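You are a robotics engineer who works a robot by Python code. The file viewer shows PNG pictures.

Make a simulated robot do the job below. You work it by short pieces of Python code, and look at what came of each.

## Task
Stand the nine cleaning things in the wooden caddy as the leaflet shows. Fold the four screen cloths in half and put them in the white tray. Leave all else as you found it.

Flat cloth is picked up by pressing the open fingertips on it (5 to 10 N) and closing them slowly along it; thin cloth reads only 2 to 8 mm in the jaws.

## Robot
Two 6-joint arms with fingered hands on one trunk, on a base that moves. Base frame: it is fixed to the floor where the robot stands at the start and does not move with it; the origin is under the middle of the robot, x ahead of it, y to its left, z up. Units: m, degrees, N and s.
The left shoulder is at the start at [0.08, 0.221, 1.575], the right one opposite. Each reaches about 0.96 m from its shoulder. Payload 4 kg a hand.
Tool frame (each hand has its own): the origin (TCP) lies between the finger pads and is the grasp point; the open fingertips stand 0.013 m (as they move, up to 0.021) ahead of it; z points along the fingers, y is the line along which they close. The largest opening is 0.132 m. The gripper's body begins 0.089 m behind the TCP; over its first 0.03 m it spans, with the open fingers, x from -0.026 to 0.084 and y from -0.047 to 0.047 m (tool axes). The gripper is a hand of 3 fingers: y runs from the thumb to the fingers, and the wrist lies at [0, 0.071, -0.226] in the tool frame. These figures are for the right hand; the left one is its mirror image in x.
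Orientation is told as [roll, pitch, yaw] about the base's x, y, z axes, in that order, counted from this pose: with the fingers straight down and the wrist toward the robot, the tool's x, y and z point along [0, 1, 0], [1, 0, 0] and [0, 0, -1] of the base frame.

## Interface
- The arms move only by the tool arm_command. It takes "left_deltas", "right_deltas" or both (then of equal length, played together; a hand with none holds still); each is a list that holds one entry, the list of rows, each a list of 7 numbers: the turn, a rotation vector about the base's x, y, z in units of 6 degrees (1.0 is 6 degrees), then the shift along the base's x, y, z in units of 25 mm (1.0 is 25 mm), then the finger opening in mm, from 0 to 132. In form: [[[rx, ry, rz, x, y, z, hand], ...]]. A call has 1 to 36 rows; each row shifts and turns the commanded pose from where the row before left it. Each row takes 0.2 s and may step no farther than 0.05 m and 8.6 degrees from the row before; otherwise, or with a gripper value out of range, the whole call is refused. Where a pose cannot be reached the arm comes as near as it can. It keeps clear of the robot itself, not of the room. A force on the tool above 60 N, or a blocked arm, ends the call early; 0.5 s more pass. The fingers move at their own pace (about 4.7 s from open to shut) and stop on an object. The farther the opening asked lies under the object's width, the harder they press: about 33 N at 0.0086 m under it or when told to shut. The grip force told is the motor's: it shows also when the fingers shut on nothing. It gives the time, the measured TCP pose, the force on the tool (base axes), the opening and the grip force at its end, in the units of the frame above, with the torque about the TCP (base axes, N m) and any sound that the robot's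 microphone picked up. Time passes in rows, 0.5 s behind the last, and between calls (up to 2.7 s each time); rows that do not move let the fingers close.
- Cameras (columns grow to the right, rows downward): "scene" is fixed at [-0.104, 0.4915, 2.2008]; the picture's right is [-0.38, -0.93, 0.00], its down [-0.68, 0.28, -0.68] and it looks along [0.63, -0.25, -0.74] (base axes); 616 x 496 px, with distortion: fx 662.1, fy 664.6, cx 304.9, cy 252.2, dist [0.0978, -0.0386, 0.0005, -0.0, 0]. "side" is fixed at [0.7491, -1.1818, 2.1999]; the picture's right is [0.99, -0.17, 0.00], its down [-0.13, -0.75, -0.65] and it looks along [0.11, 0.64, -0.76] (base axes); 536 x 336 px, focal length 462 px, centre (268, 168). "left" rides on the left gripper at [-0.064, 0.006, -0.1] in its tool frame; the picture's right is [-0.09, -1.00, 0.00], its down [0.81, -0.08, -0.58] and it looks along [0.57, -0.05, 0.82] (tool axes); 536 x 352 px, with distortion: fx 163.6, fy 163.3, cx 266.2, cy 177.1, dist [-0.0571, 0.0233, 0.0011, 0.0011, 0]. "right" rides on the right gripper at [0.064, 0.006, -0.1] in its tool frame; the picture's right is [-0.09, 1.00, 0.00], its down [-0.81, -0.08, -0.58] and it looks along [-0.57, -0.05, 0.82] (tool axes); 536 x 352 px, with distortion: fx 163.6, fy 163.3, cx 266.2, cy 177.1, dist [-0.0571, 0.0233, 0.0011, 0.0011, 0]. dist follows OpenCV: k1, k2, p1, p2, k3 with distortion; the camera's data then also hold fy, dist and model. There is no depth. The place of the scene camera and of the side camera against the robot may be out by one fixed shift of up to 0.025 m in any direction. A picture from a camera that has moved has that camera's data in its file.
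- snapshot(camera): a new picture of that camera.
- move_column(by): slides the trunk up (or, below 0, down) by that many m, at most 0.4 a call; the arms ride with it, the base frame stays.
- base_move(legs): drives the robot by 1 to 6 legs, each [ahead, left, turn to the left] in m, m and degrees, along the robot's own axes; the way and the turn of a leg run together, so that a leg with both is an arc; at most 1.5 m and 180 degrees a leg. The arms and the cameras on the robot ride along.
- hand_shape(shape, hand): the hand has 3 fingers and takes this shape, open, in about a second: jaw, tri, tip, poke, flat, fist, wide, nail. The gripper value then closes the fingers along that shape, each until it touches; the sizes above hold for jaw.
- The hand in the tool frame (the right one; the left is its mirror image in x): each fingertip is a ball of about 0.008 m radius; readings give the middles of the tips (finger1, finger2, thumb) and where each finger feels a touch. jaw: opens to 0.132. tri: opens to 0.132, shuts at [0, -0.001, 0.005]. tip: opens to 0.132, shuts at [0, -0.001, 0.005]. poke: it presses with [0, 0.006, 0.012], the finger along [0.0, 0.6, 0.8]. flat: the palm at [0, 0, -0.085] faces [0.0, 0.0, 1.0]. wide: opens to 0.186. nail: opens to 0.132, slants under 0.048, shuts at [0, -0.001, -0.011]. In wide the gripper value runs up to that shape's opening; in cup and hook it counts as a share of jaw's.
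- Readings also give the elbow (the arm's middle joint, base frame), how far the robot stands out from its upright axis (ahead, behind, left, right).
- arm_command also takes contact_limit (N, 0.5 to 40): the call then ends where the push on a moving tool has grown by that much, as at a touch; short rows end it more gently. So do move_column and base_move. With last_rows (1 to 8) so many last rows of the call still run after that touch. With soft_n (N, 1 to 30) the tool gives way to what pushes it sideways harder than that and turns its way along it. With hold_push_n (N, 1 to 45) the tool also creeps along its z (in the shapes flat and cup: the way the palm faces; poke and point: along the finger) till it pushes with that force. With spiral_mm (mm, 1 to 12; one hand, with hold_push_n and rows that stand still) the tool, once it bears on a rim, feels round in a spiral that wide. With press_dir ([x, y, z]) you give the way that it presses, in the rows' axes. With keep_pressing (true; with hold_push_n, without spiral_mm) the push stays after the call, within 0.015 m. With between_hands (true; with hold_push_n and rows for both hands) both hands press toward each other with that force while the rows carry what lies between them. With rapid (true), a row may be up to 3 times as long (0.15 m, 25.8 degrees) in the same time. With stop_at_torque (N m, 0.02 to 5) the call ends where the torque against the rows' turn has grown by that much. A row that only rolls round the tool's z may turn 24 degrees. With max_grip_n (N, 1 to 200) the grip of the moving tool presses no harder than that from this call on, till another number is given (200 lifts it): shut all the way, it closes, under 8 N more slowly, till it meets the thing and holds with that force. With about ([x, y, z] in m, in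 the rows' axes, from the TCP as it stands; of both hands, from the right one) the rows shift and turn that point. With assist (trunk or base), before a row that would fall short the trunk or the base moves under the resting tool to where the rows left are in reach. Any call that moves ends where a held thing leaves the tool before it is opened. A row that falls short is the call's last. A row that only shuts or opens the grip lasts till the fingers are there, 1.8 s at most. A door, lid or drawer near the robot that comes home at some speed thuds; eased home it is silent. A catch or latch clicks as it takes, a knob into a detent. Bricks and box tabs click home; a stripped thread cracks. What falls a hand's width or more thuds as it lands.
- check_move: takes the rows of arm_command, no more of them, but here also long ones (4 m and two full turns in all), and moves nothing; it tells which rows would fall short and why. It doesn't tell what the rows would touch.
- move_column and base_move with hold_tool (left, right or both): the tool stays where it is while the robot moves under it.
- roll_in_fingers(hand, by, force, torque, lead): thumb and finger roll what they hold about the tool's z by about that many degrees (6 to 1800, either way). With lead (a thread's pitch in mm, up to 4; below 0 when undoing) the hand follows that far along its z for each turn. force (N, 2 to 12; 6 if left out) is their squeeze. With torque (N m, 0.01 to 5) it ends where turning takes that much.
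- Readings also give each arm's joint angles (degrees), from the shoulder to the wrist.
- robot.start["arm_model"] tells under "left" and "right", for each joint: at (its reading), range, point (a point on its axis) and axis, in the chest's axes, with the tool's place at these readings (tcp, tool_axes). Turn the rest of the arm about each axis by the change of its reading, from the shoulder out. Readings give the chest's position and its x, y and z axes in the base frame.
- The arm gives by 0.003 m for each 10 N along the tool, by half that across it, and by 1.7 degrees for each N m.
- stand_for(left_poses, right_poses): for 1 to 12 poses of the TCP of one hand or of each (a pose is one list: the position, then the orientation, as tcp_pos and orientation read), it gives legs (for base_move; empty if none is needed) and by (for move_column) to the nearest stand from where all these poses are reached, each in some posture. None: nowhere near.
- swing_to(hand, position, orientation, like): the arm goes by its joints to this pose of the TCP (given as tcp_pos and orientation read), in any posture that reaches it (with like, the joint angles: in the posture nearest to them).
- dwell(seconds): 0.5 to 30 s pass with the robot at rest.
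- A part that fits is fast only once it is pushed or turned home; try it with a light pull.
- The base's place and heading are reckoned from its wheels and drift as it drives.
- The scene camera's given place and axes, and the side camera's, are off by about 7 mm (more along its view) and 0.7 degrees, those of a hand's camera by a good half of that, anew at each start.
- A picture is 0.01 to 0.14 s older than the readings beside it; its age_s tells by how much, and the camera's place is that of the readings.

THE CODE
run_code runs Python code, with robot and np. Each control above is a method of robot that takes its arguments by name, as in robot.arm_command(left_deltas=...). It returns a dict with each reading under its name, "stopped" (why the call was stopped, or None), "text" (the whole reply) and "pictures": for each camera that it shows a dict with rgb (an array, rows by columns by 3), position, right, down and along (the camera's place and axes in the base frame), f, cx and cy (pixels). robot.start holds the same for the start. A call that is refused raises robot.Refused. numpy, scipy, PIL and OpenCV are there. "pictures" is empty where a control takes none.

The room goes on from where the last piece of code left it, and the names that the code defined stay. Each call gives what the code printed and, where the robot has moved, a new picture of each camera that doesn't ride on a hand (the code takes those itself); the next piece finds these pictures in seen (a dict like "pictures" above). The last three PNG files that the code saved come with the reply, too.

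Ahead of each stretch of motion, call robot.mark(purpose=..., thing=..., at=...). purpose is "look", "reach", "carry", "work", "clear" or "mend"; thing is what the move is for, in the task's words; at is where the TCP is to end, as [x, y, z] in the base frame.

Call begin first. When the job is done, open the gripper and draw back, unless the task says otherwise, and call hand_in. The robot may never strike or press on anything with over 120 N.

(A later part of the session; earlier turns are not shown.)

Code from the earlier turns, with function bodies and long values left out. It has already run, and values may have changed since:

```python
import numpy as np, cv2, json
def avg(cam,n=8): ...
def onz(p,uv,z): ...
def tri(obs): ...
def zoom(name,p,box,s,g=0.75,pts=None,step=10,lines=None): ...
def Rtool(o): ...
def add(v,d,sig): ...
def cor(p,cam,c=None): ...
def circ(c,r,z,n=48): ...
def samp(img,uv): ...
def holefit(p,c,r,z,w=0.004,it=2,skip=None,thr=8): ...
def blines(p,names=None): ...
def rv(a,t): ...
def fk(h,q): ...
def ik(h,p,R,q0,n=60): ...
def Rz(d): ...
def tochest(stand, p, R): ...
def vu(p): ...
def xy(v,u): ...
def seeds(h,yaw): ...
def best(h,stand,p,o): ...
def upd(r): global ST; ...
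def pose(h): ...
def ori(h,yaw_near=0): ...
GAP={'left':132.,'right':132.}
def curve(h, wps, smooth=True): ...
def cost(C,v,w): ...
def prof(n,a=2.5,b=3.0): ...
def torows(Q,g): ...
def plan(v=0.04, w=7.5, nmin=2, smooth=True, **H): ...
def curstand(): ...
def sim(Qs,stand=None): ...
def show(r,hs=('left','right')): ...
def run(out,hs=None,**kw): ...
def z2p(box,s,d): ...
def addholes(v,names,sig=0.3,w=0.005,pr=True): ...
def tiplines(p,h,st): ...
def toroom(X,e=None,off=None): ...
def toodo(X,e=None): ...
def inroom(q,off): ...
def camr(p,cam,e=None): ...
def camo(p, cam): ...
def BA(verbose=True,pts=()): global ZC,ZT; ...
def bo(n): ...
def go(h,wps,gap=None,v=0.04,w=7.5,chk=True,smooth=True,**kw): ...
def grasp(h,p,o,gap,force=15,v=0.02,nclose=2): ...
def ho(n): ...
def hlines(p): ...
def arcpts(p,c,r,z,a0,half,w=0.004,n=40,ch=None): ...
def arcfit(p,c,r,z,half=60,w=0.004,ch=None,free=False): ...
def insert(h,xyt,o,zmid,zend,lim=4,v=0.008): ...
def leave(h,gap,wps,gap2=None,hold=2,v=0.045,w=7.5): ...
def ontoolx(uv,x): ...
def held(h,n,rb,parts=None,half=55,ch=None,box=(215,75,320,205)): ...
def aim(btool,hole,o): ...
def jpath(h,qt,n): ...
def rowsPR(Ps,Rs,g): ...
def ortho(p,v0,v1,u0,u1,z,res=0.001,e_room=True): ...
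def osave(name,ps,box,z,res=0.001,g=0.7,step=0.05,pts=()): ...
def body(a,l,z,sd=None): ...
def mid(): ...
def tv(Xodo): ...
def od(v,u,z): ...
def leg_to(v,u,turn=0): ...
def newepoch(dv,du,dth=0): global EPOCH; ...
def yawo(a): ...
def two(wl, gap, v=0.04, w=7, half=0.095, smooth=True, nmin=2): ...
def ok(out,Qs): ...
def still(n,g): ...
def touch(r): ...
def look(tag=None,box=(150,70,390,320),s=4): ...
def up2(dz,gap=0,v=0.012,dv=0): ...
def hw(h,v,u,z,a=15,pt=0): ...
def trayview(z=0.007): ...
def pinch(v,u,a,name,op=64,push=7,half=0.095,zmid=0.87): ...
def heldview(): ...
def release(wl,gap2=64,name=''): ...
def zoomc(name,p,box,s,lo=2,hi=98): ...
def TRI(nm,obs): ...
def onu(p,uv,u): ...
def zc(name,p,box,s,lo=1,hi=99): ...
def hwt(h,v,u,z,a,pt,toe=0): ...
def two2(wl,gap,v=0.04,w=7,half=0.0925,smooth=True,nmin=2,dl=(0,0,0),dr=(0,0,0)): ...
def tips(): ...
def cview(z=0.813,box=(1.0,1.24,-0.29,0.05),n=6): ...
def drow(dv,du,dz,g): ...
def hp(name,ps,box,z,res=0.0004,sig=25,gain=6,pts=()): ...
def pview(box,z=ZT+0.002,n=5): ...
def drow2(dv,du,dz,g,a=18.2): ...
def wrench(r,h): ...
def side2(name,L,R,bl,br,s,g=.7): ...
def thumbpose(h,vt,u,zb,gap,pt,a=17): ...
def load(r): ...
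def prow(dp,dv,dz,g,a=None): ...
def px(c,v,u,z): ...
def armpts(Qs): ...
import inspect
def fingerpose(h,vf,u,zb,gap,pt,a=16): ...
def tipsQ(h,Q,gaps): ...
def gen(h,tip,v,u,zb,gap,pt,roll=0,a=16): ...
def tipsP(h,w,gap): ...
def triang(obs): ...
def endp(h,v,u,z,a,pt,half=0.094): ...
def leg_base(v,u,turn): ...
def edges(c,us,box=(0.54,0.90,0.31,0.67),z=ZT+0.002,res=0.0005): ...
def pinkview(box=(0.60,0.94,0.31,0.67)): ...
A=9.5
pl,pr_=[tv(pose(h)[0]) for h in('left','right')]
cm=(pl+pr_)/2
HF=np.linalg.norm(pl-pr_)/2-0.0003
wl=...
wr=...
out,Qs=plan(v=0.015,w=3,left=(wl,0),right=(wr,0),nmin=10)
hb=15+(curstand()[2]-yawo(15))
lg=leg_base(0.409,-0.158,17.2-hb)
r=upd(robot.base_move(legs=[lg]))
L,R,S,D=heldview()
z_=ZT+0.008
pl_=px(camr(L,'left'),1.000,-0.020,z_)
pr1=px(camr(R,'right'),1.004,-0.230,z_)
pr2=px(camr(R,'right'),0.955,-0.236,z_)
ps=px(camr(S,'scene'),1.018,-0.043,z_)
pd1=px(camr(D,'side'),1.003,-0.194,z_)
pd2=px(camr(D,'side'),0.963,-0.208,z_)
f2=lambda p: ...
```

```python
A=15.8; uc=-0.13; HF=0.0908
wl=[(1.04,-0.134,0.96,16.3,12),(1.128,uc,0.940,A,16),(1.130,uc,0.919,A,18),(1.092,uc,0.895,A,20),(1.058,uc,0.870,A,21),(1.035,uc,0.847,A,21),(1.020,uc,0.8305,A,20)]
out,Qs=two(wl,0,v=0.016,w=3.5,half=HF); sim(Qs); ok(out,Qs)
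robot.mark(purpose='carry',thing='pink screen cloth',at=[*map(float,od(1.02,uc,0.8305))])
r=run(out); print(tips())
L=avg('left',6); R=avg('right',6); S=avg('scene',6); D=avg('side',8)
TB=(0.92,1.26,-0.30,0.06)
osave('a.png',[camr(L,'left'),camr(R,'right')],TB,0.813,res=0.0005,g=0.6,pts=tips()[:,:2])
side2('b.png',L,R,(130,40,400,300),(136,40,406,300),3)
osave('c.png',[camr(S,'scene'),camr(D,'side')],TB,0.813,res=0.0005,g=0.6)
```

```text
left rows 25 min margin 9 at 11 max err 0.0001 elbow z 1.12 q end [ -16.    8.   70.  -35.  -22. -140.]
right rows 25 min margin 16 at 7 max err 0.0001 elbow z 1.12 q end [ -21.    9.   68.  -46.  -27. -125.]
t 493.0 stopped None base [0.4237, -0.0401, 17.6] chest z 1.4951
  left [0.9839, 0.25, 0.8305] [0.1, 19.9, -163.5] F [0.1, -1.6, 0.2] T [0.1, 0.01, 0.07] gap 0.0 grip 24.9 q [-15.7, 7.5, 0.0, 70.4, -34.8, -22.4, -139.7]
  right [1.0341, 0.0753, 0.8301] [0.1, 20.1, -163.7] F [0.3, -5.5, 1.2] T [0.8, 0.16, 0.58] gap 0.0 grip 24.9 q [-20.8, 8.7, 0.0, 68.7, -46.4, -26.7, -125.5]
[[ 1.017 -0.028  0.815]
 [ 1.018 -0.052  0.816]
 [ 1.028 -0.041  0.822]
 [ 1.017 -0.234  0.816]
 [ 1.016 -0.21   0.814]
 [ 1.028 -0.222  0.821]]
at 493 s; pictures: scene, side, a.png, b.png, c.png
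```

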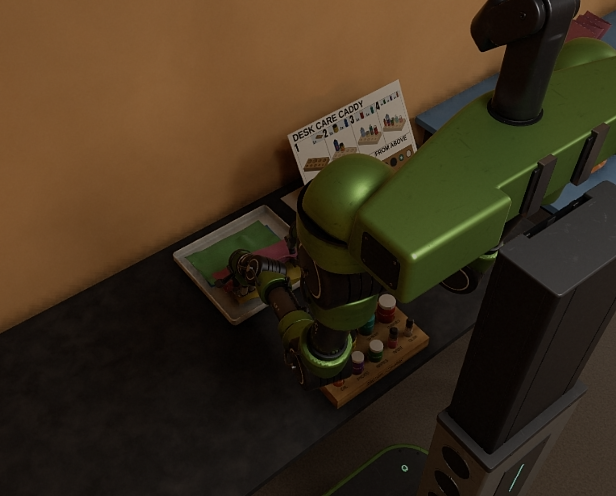

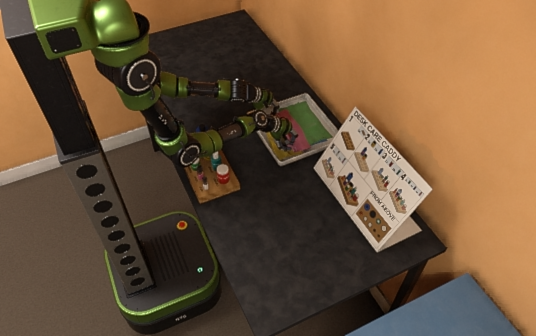

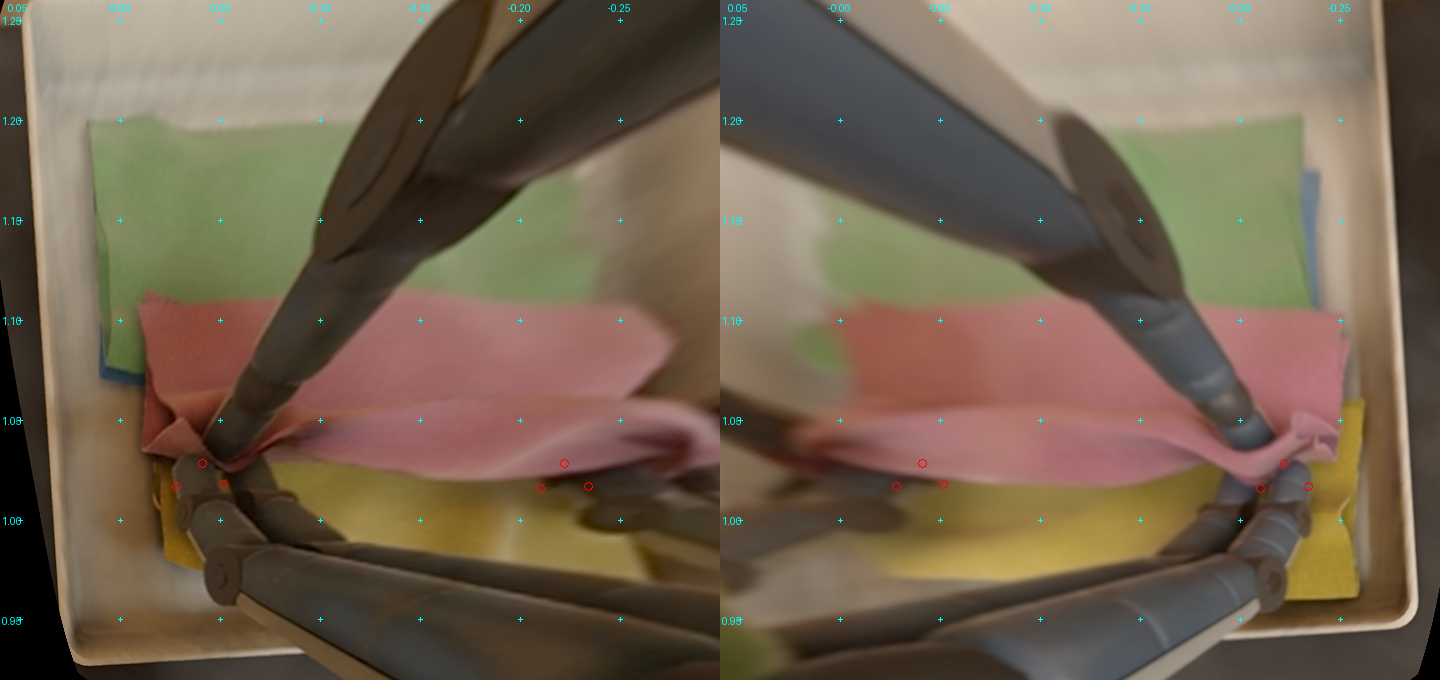

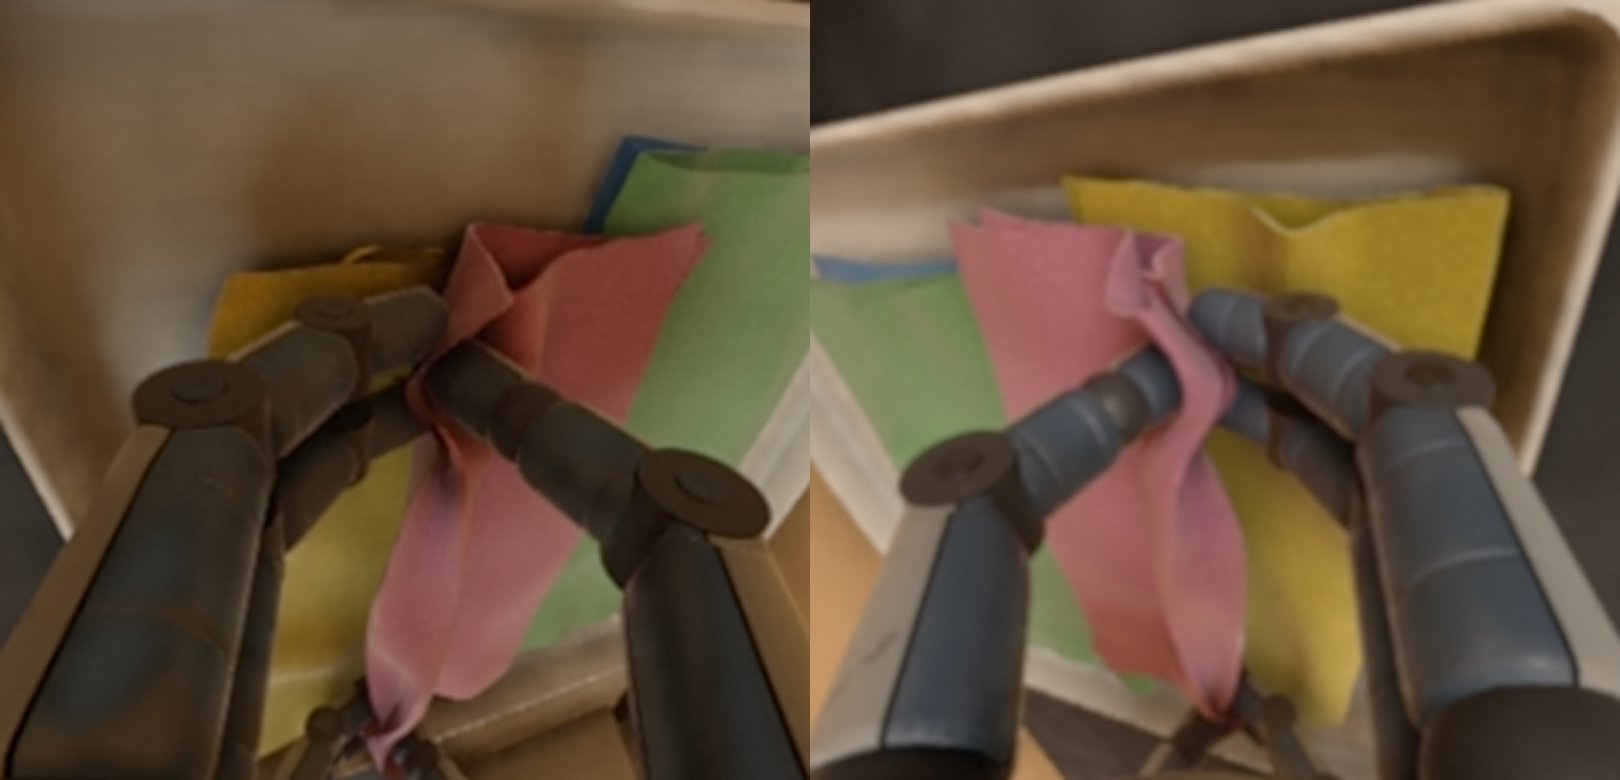

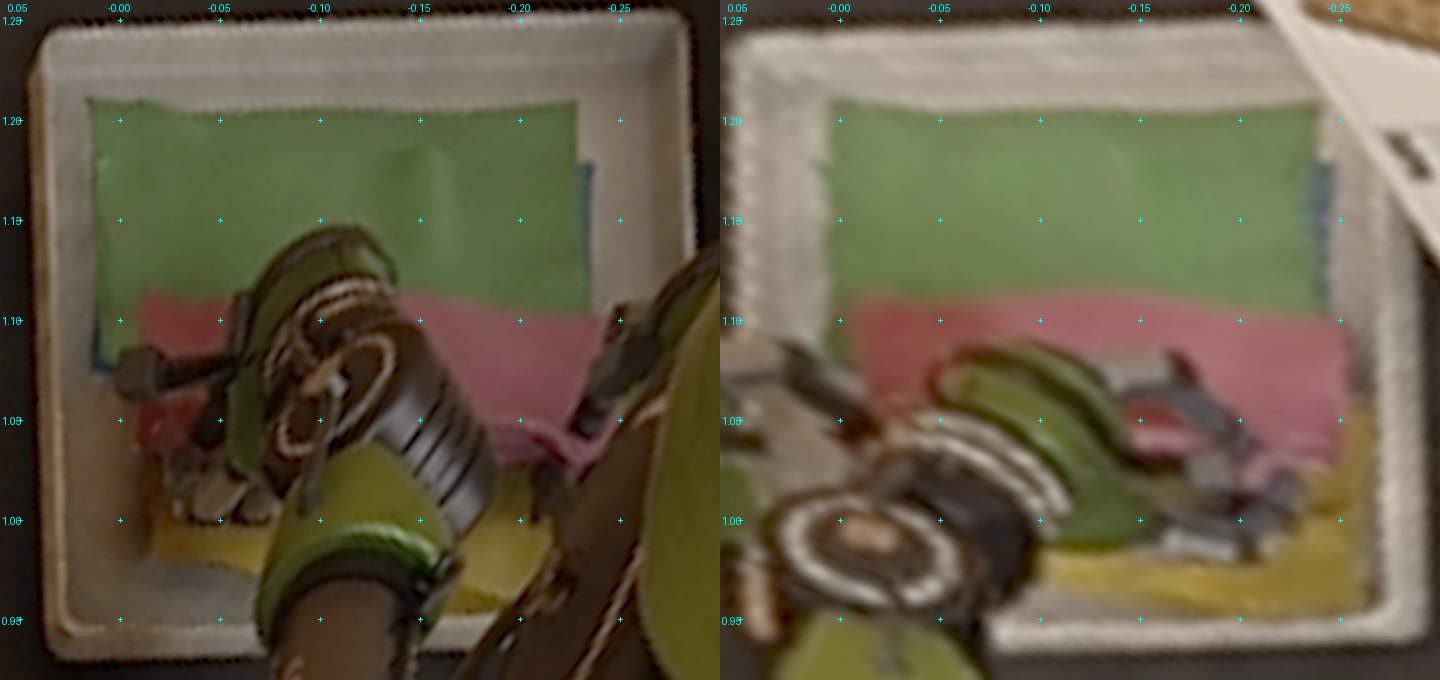

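```python
ul,ur=-0.040,-0.2215
wl=[hwt('left',1.016,ul,0.835,A,14,0),gen('left','thumb',1.030,ul,0.8275,24,4,0,A),gen('left','thumb',1.016,ul,0.8255,24,-4,0,A),gen('left','thumb',1.004,ul,0.8215,24,-9,0,A),gen('left','thumb',1.001,ul,0.8165,24,-10,0,A)]
wr=[hwt('right',1.018,ur,0.835,A,14,0),gen('right','thumb',1.031,ur,0.8275,24,4,0,A),gen('right','thumb',1.017,ur,0.8255,24,-4,0,A),gen('right','thumb',1.005,ur,0.8215,24,-9,0,A),gen('right','thumb',1.002,ur,0.8165,24,-10,0,A)]
out,Qs=plan(v=0.005,w=3,left=(wl,24),right=(wr,24),nmin=10); sim(Qs); ok(out,Qs)
print(tipsQ('right',Qs['right'],[24]*len(Qs['right'])).round(3))
robot.mark(purpose='work',thing='pink screen cloth',at=[*map(float,od(0.98,uc,0.833))])
r=run(out); print(tips())
def trayv(z=0.813):
    L=avg('left',6); R=avg('right',6); S=avg('scene',6); D=avg('side',8)
    osave('a.png',[camr(L,'left'),camr(R,'right')],TB,z,res=0.0005,g=0.6,pts=tips()[:,:2])
    side2('b.png',L,R,(150,40,420,300),(116,40,386,300),3)
    osave('c.png',[camr(S,'scene'),camr(D,'side')],TB,z,res=0.0005,g=0.6); return L,R,S,D
L,R,S,D=trayv()
```

```text
left rows 15 min margin 7 at 15 max err 0.0001 elbow z 1.13 q end [ -13.   18.   64.   -7.  -53. -165.]
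right rows 15 min margin 15 at 15 max err 0.0001 elbow z 1.13 q end [ -17.   19.   63.  -12.  -54. -157.]
[[1.004 0.81  1.042 0.825]
 [1.004 0.811 1.042 0.826]
 [1.002 0.814 1.041 0.827]
 [1.    0.817 1.04  0.828]
 [0.998 0.819 1.038 0.828]
 [0.996 0.82  1.036 0.828]
 [0.993 0.822 1.033 0.827]
 [0.99  0.823 1.03  0.827]
 [0.985 0.825 1.026 0.826]
 [0.98  0.826 1.021 0.826]
 [0.976 0.827 1.017 0.825]
 [0.971 0.827 1.012 0.824]
 [0.966 0.827 1.007 0.822]
 [0.963 0.825 1.004 0.819]
 [0.962 0.823 1.002 0.817]
 [0.961 0.822 1.002 0.816]]
t 496.3 stopped None base [0.4237, -0.0401, 17.6] chest z 1.4951
  left [0.9474, 0.2398, 0.8321] [-0.1, -9.9, -164.0] F [-0.1, 0.3, 0.4] T [-0.05, -0.04, -0.02] gap 0.0252 grip 0.1 q [-13.5, 17.8, 0.0, 64.9, -7.6, -53.1, -165.1]
  right [0.9967, 0.0661, 0.8318] [-0.2, -10.0, -164.0] F [-1.0, -6.6, 2.1] T [1.0, -0.17, 0.09] gap 0.0235 grip 0.0 q [-17.6, 18.7, 0.0, 63.5, -11.5, -53.9, -156.4]
[[ 0.96  -0.028  0.822]
 [ 0.961 -0.053  0.821]
 [ 1.002 -0.041  0.817]
 [ 0.962 -0.233  0.823]
 [ 0.962 -0.209  0.823]
 [ 1.002 -0.221  0.816]]
at 496 s; pictures: scene, side, a.png, b.png, c.png
```

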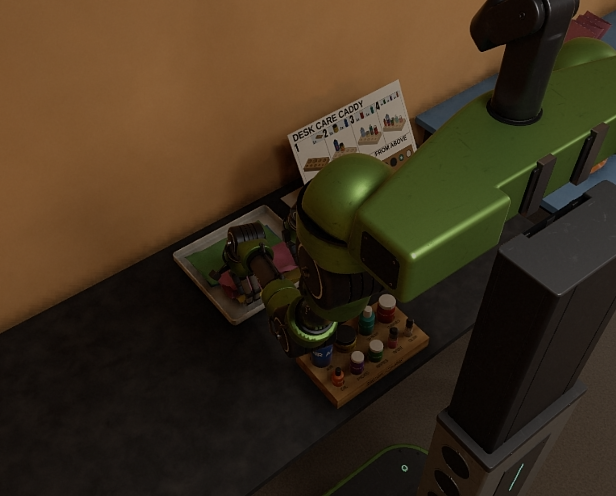

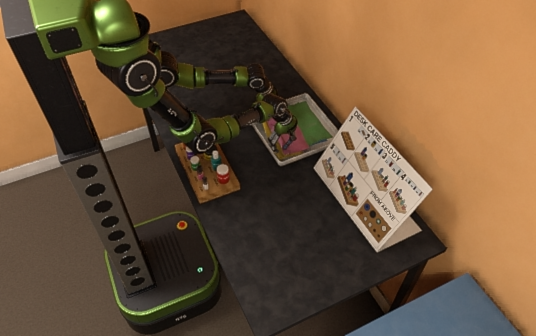

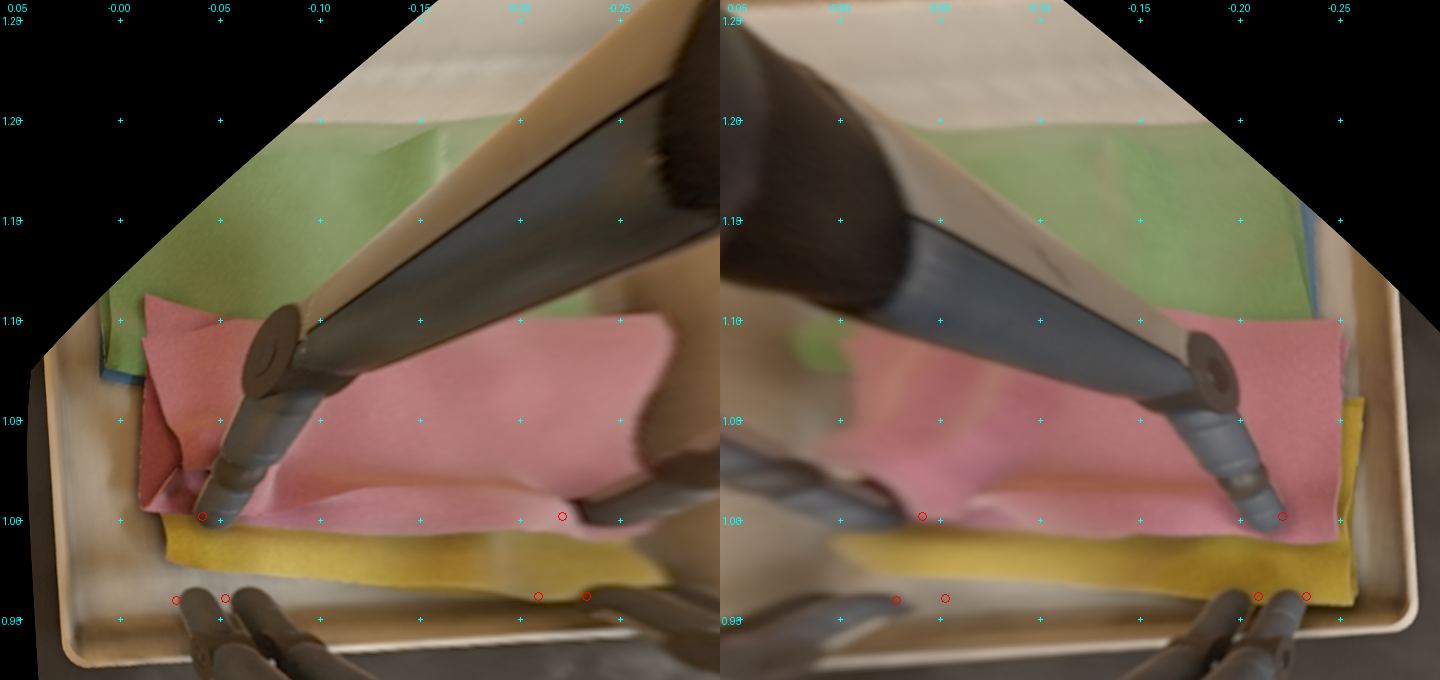

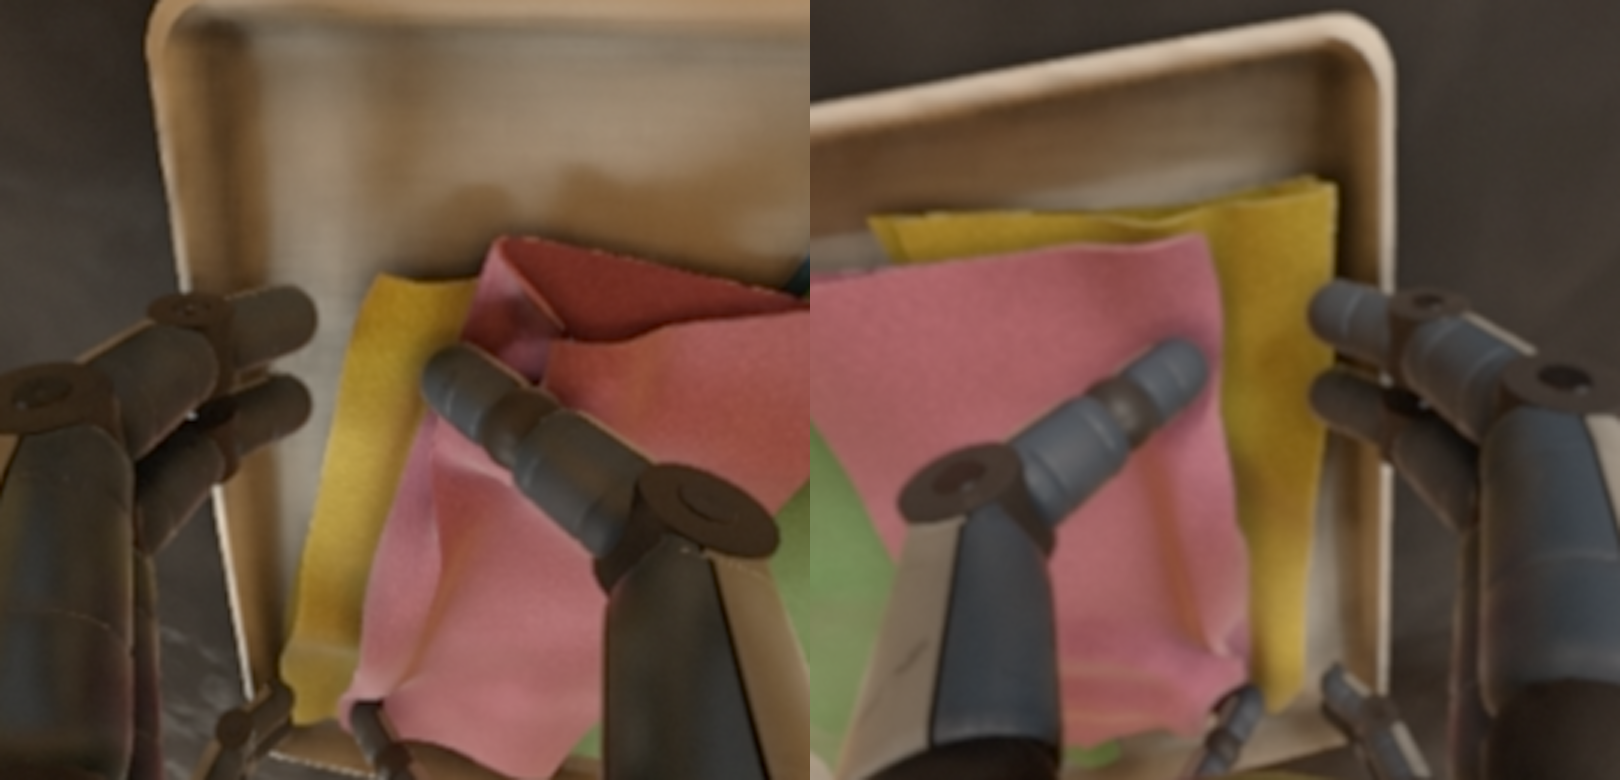

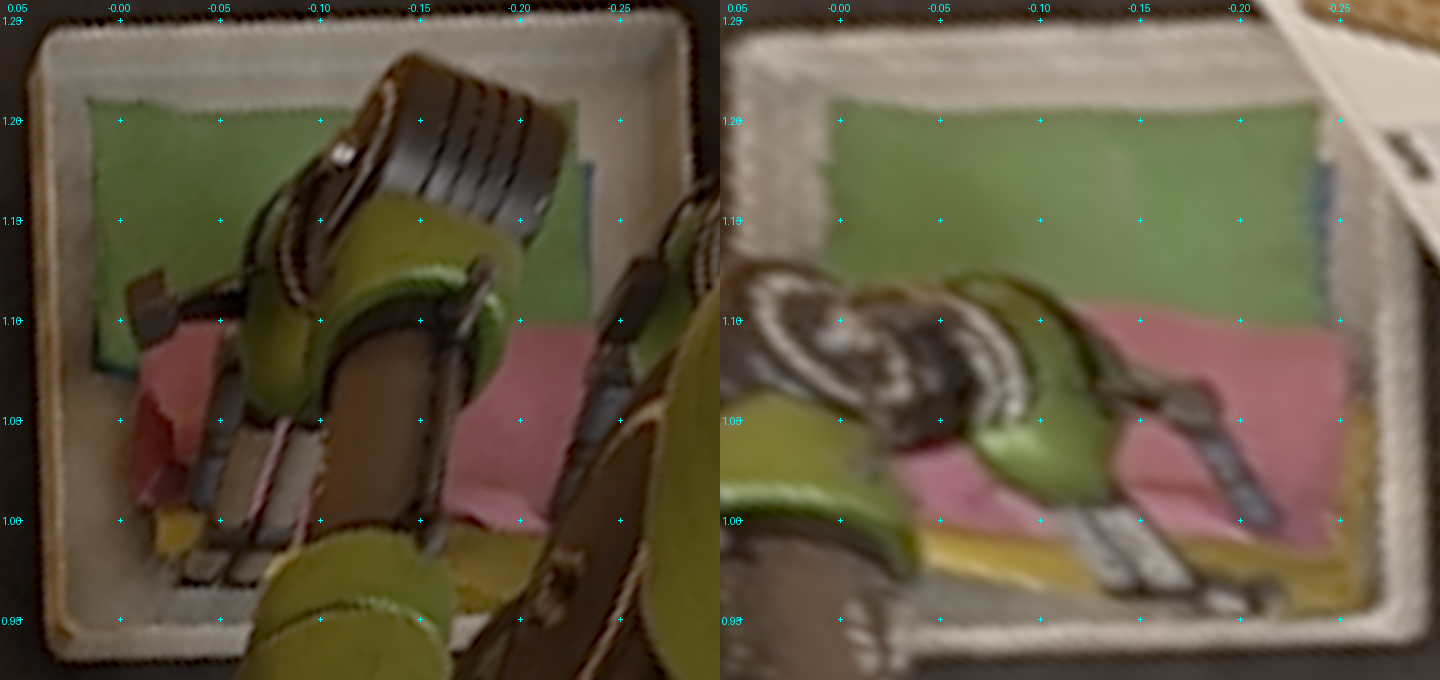

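```python
wl=[gen('left','thumb',1.000,ul,0.84,24,-8,0,A),gen('left','thumb',1.04,ul+0.004,0.856,24,-3,0,A)]
wr=[gen('right','thumb',1.002,ur,0.84,24,-8,0,A),gen('right','thumb',1.04,ur,0.856,24,-3,0,A)]
out,Qs=plan(v=0.012,w=3,left=(wl,24),right=(wr,24),nmin=6); sim(Qs); ok(out,Qs)
robot.mark(purpose='clear',thing='pink screen cloth',at=[*map(float,od(1.02,uc,0.87))])
r=run(out); print(tips())
L,R,S,D=trayv()
```

```text
left rows 8 min margin 7 at 7 max err 0.0001 elbow z 1.14 q end [ -13.   19.   68.   -9.  -51. -165.]
right rows 8 min margin 15 at 3 max err 0.0001 elbow z 1.15 q end [ -17.   19.   68.  -14.  -52. -156.]
t 498.5 stopped None base [0.4237, -0.0401, 17.6] chest z 1.4951
  left [0.9828, 0.2542, 0.8682] [-0.1, -3.1, -164.1] F [-0.1, 0.0, 0.2] T [0.0, -0.03, -0.02] gap 0.0252 grip 0.0 q [-12.7, 18.4, 0.0, 69.2, -8.7, -51.5, -165.6]
  right [1.032, 0.0743, 0.8686] [0.2, -3.2, -163.7] F [-1.2, -6.8, 1.3] T [1.02, -0.17, 0.2] gap 0.0235 grip 0.1 q [-17.2, 18.9, 0.0, 68.5, -14.0, -52.7, -156.7]
[[ 0.999 -0.024  0.856]
 [ 0.999 -0.048  0.855]
 [ 1.041 -0.036  0.855]
 [ 0.999 -0.235  0.857]
 [ 0.999 -0.211  0.857]
 [ 1.039 -0.222  0.856]]
at 498 s; pictures: scene, side, a.png, b.png, c.png
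```

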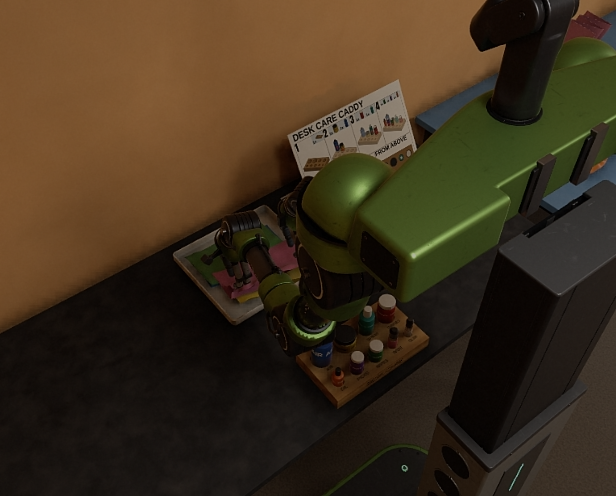

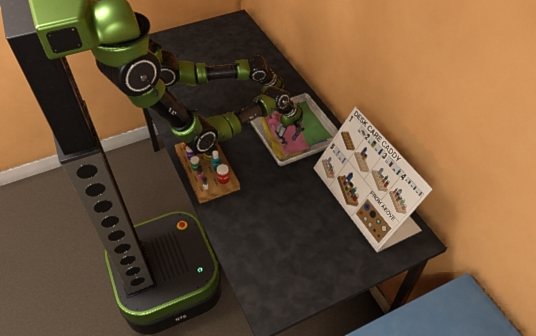

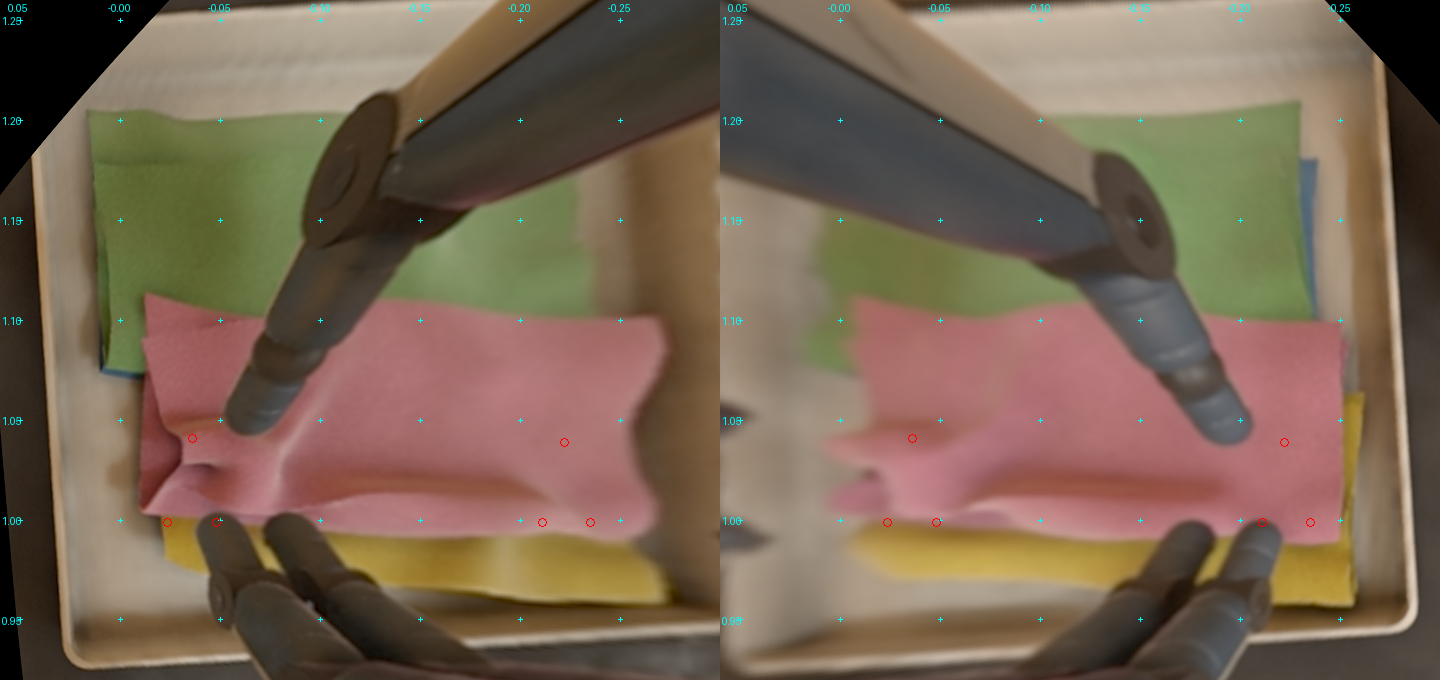

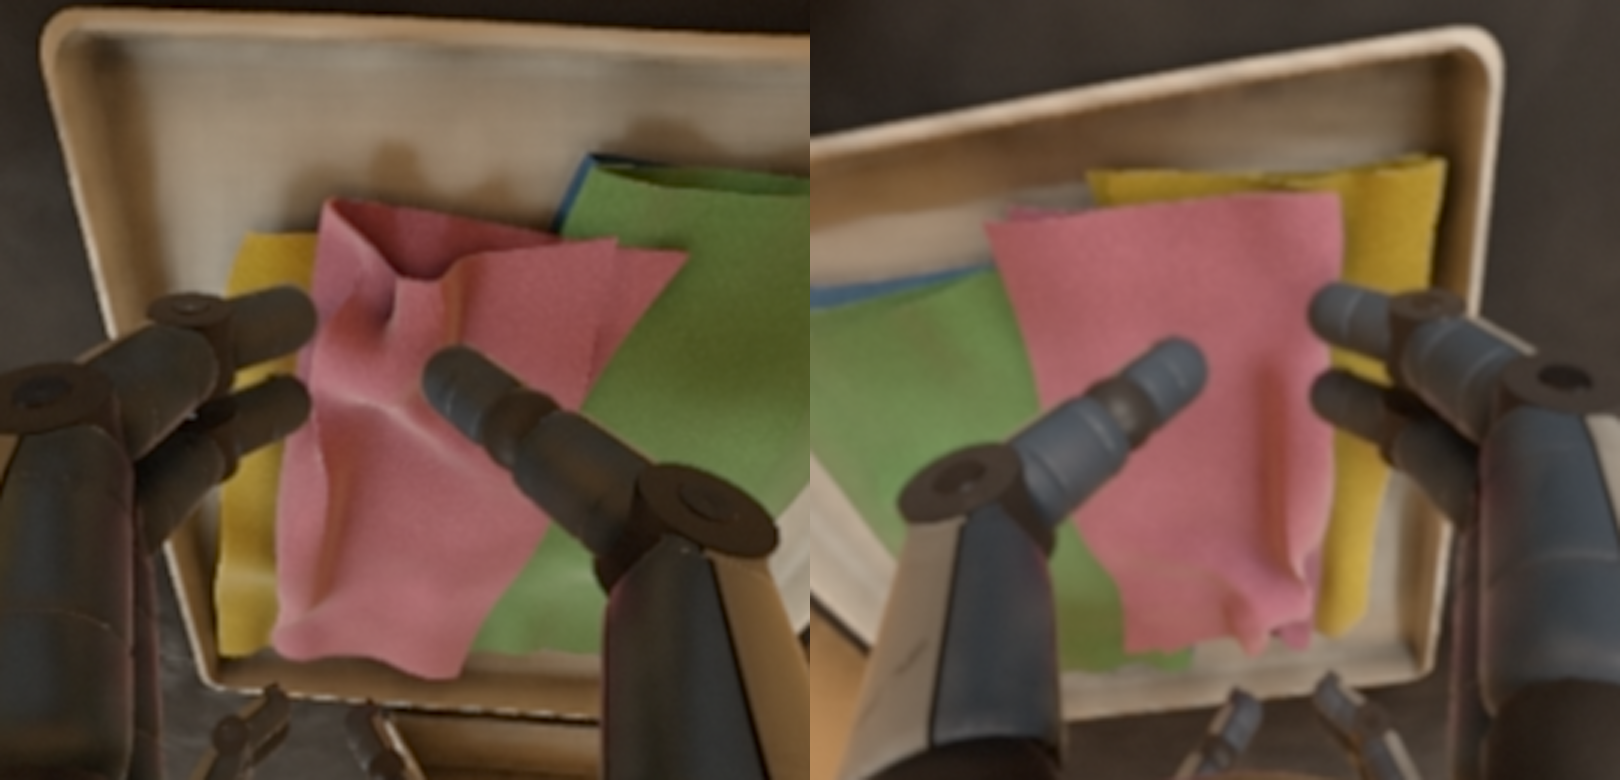

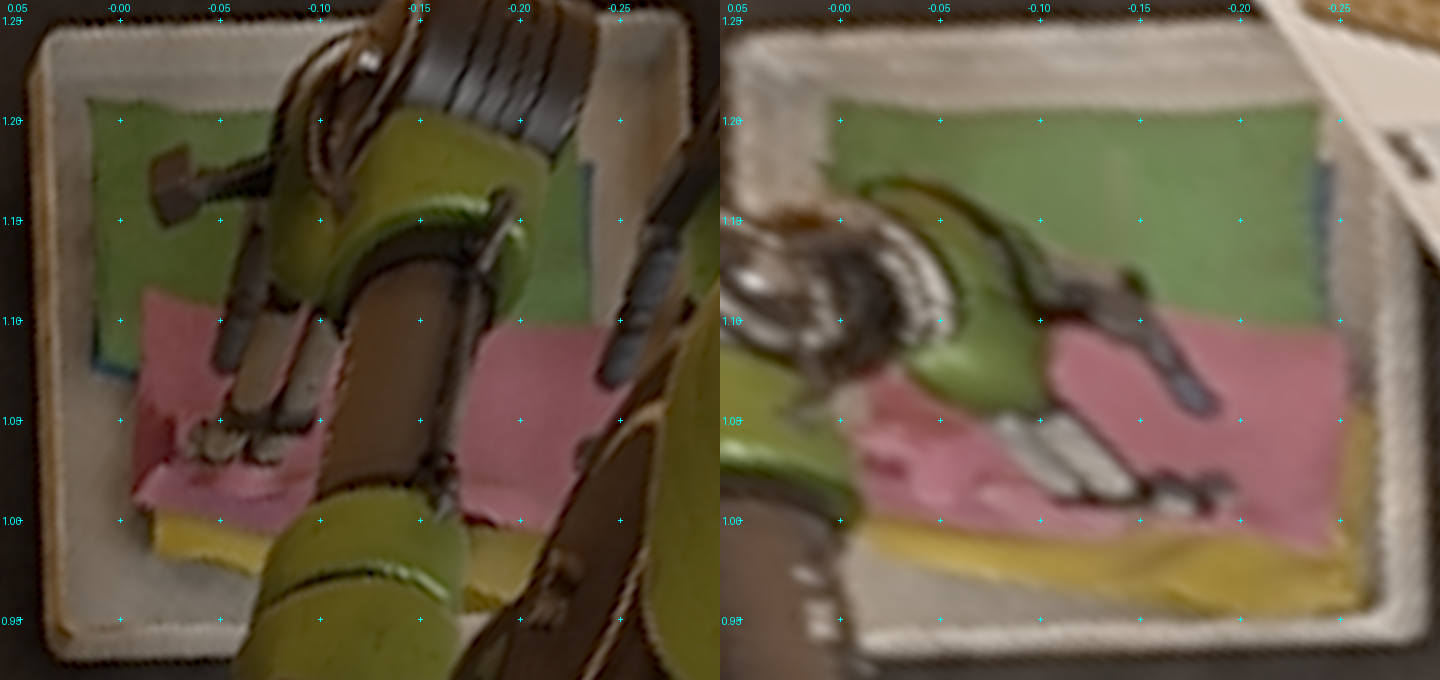

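```python
trayv()
tips()
```

```text
at 498 s; pictures: a.png, b.png, c.png
```

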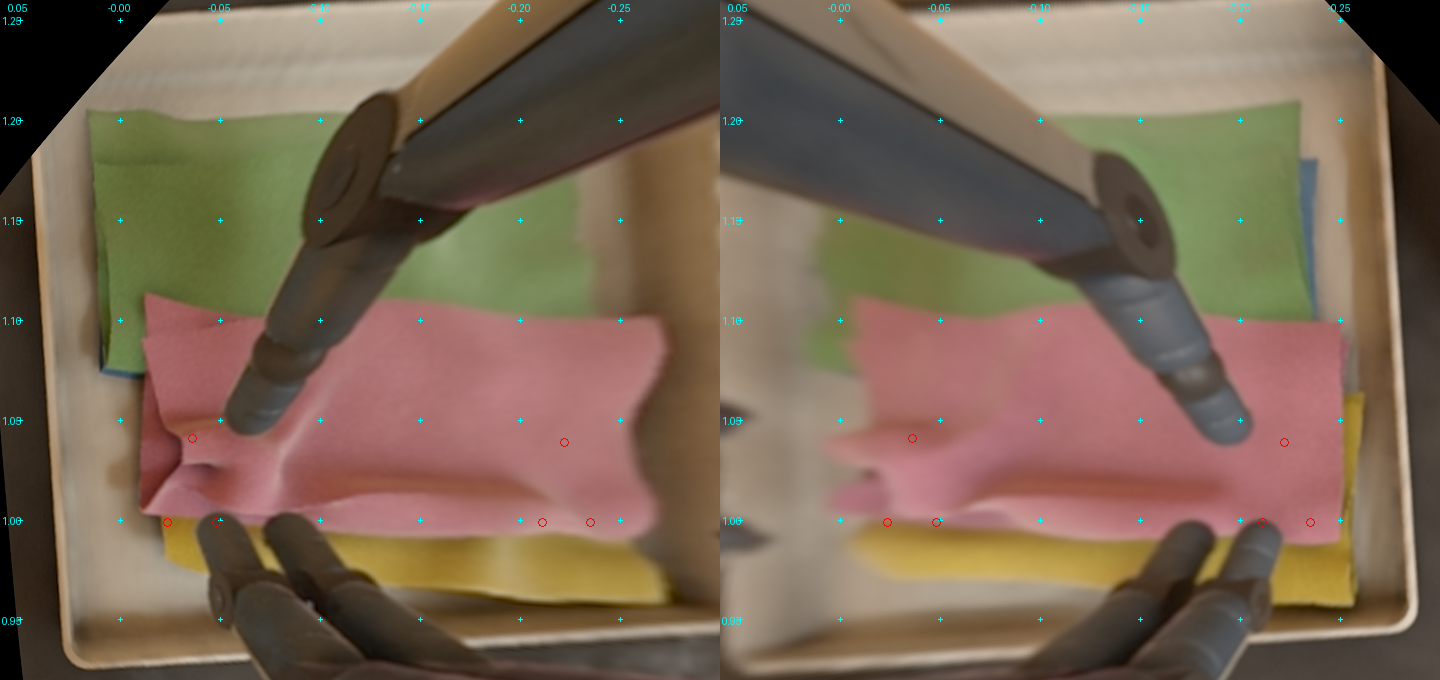

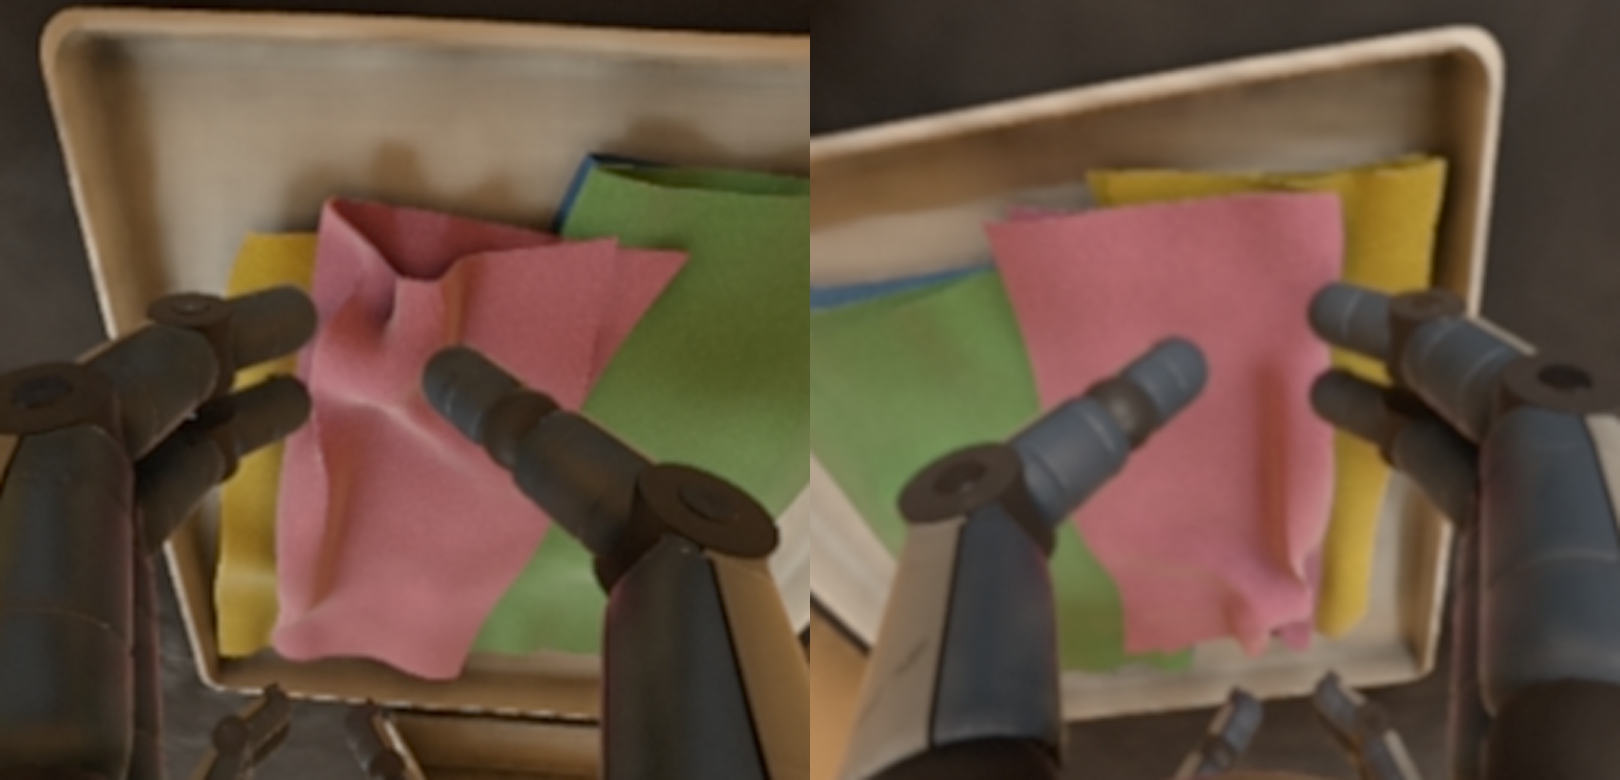

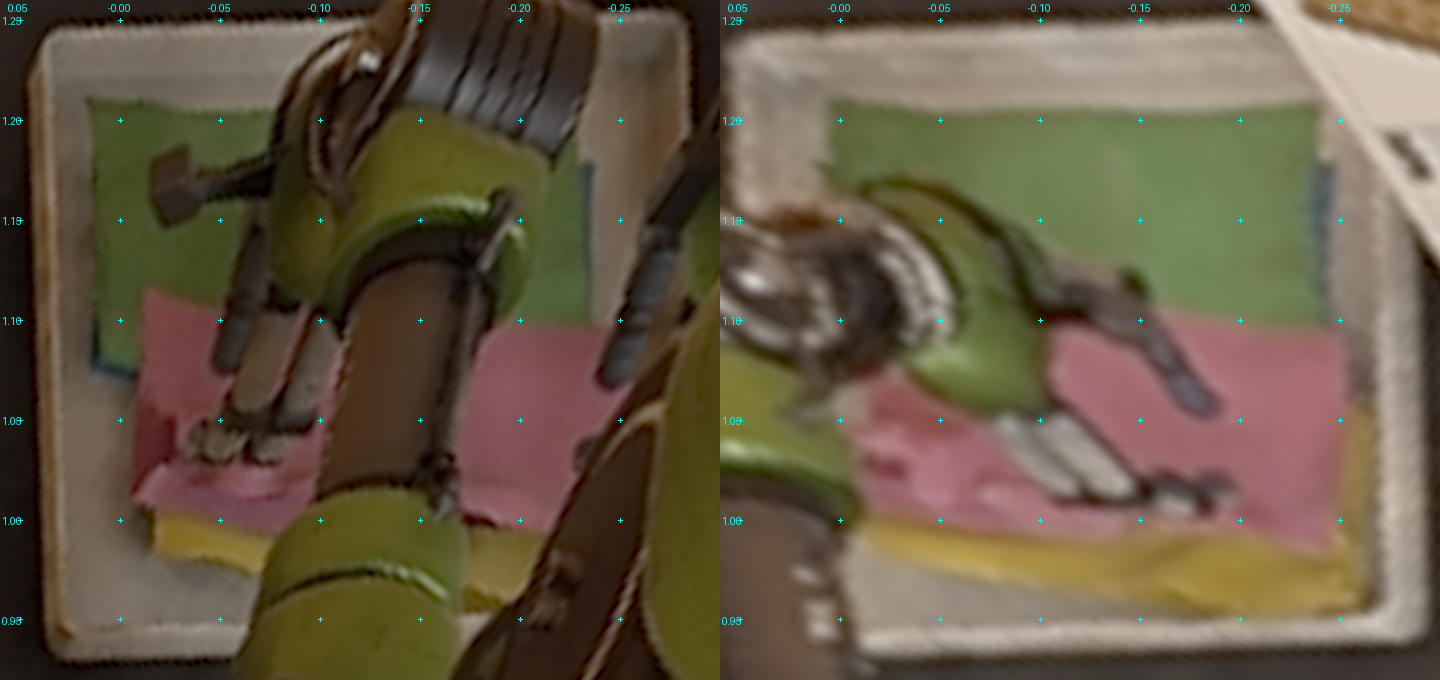

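```python
print(tips()); print(GAP)
A=15.8
wp=[gen('left','thumb',1.024,-0.033,0.838,24,-11,0,A),gen('left','thumb',1.026,-0.033,0.819,24,-11,0,A),gen('left','thumb',1.06,-0.031,0.820,24,-11,0,A),gen('left','thumb',1.10,-0.03,0.828,24,-11,0,A)]
out,Qs=plan(v=0.012,w=4,left=(wp,None))
print(len(out['left_deltas'][0])); print(ok(out,Qs))
```

```text
[[ 0.999 -0.024  0.856]
 [ 0.999 -0.048  0.855]
 [ 1.041 -0.036  0.855]
 [ 0.999 -0.235  0.857]
 [ 0.999 -0.211  0.857]
 [ 1.039 -0.222  0.856]]
{'left': 24.0, 'right': 24.0}
13
None
at 498 s; pictures: scene, side
```

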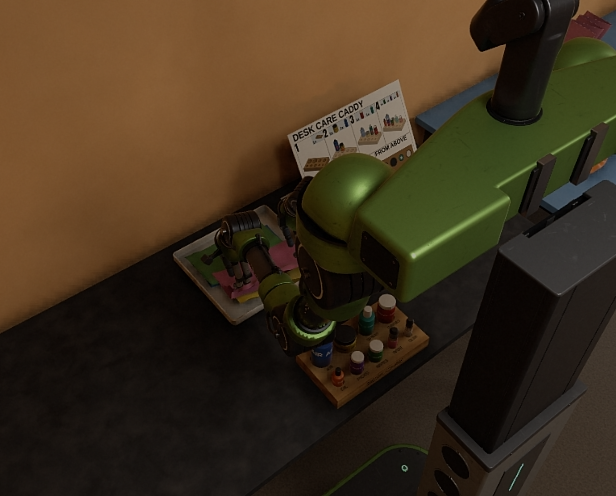

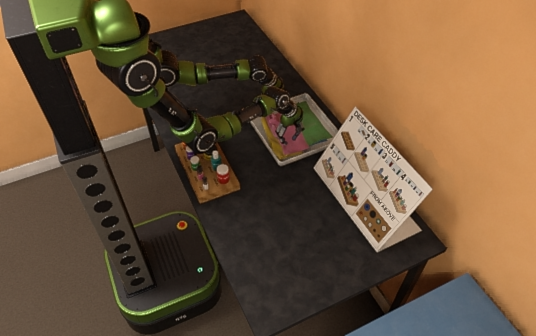

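```python
sim(Qs)
wp=[gen('left','thumb',1.024,-0.033,0.836,24,-11,0,A),gen('left','thumb',1.026,-0.033,0.811,24,-11,0,A)]
out,Qs=plan(v=0.006,w=3,left=(wp,None)); ok(out,Qs)
print(len(out['left_deltas'][0]))
robot.mark(purpose='work',thing='pink screen cloth (smooth the fold)',at=[float(x) for x in wp[-1][0]])
r=run(out,contact_limit=3)
print(tips()); print(r['text'][-900:])
trayv()
```

```text
left rows 13 min margin 5 at 3 max err 0.0001 elbow z 1.15 q end [ -11.   46.   17.   -8.  -35. -166.]
11
t 501.4 stopped None base [0.4237, -0.0401, 17.6] chest z 1.4951
  left [0.9694, 0.2526, 0.8274] [0.3, -10.9, -163.8] F [0.2, 1.3, 1.1] T [-0.17, 0.08, 0.0] gap 0.023 grip 0.1 q [-11.9, 23.2, 0.0, 55.9, -6.5, -50.5, -166.3]
[[ 0.985 -0.022  0.818]
 [ 0.985 -0.046  0.817]
 [ 1.026 -0.035  0.812]
 [ 0.999 -0.235  0.857]
 [ 0.999 -0.211  0.857]
 [ 1.039 -0.222  0.856]]
201, 0.0053], [0.0121, 0.0199, 0.0062], [0.001, -0.0211, 0.0038]]
left_joint angles: [-11.9, 23.2, 0.0, 55.9, -6.5, -50.5, -166.3]
left_elbow: [0.613, 0.214, 1.166]
right_tcp_pos: [1.0319, 0.0746, 0.8687]
right_orientation: [0.3, -3.1, -163.7]
right_contact_force: [-1.0, -7.0, 1.7]
right_torque: [1.02, -0.14, 0.21]
right_finger_gap: 0.0235
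right_gripper_force: 0.1
right_shape: jaw
right_fingertips: [[0.0121, 0.0202, 0.0045], [-0.012, 0.0198, 0.0048], [0.0001, -0.0206, 0.0039]]
right_joint angles: [-17.3, 18.9, 0.0, 68.5, -14.1, -52.7, -156.7]
right_elbow: [0.693, -0.135, 1.153]
left joints allow a turn about the tool's z of: [0.0, -60.0]
trunk travel left (down, up): [-0.748, 0.092]
robot x, y, heading: [0.4237, -0.0401, 17.6]
stands out: [0.68, 0.29, 0.31, 0.31]
chest position: [0.4251, -0.0371, 1.4951]
chest axes: [[0.9539, 0.3, -0.0028], [-0.3, 0.9539, -0.0001], [0.0026, 0.0009, 1.0]]
at 501 s; pictures: scene, side, a.png, b.png, c.png
```

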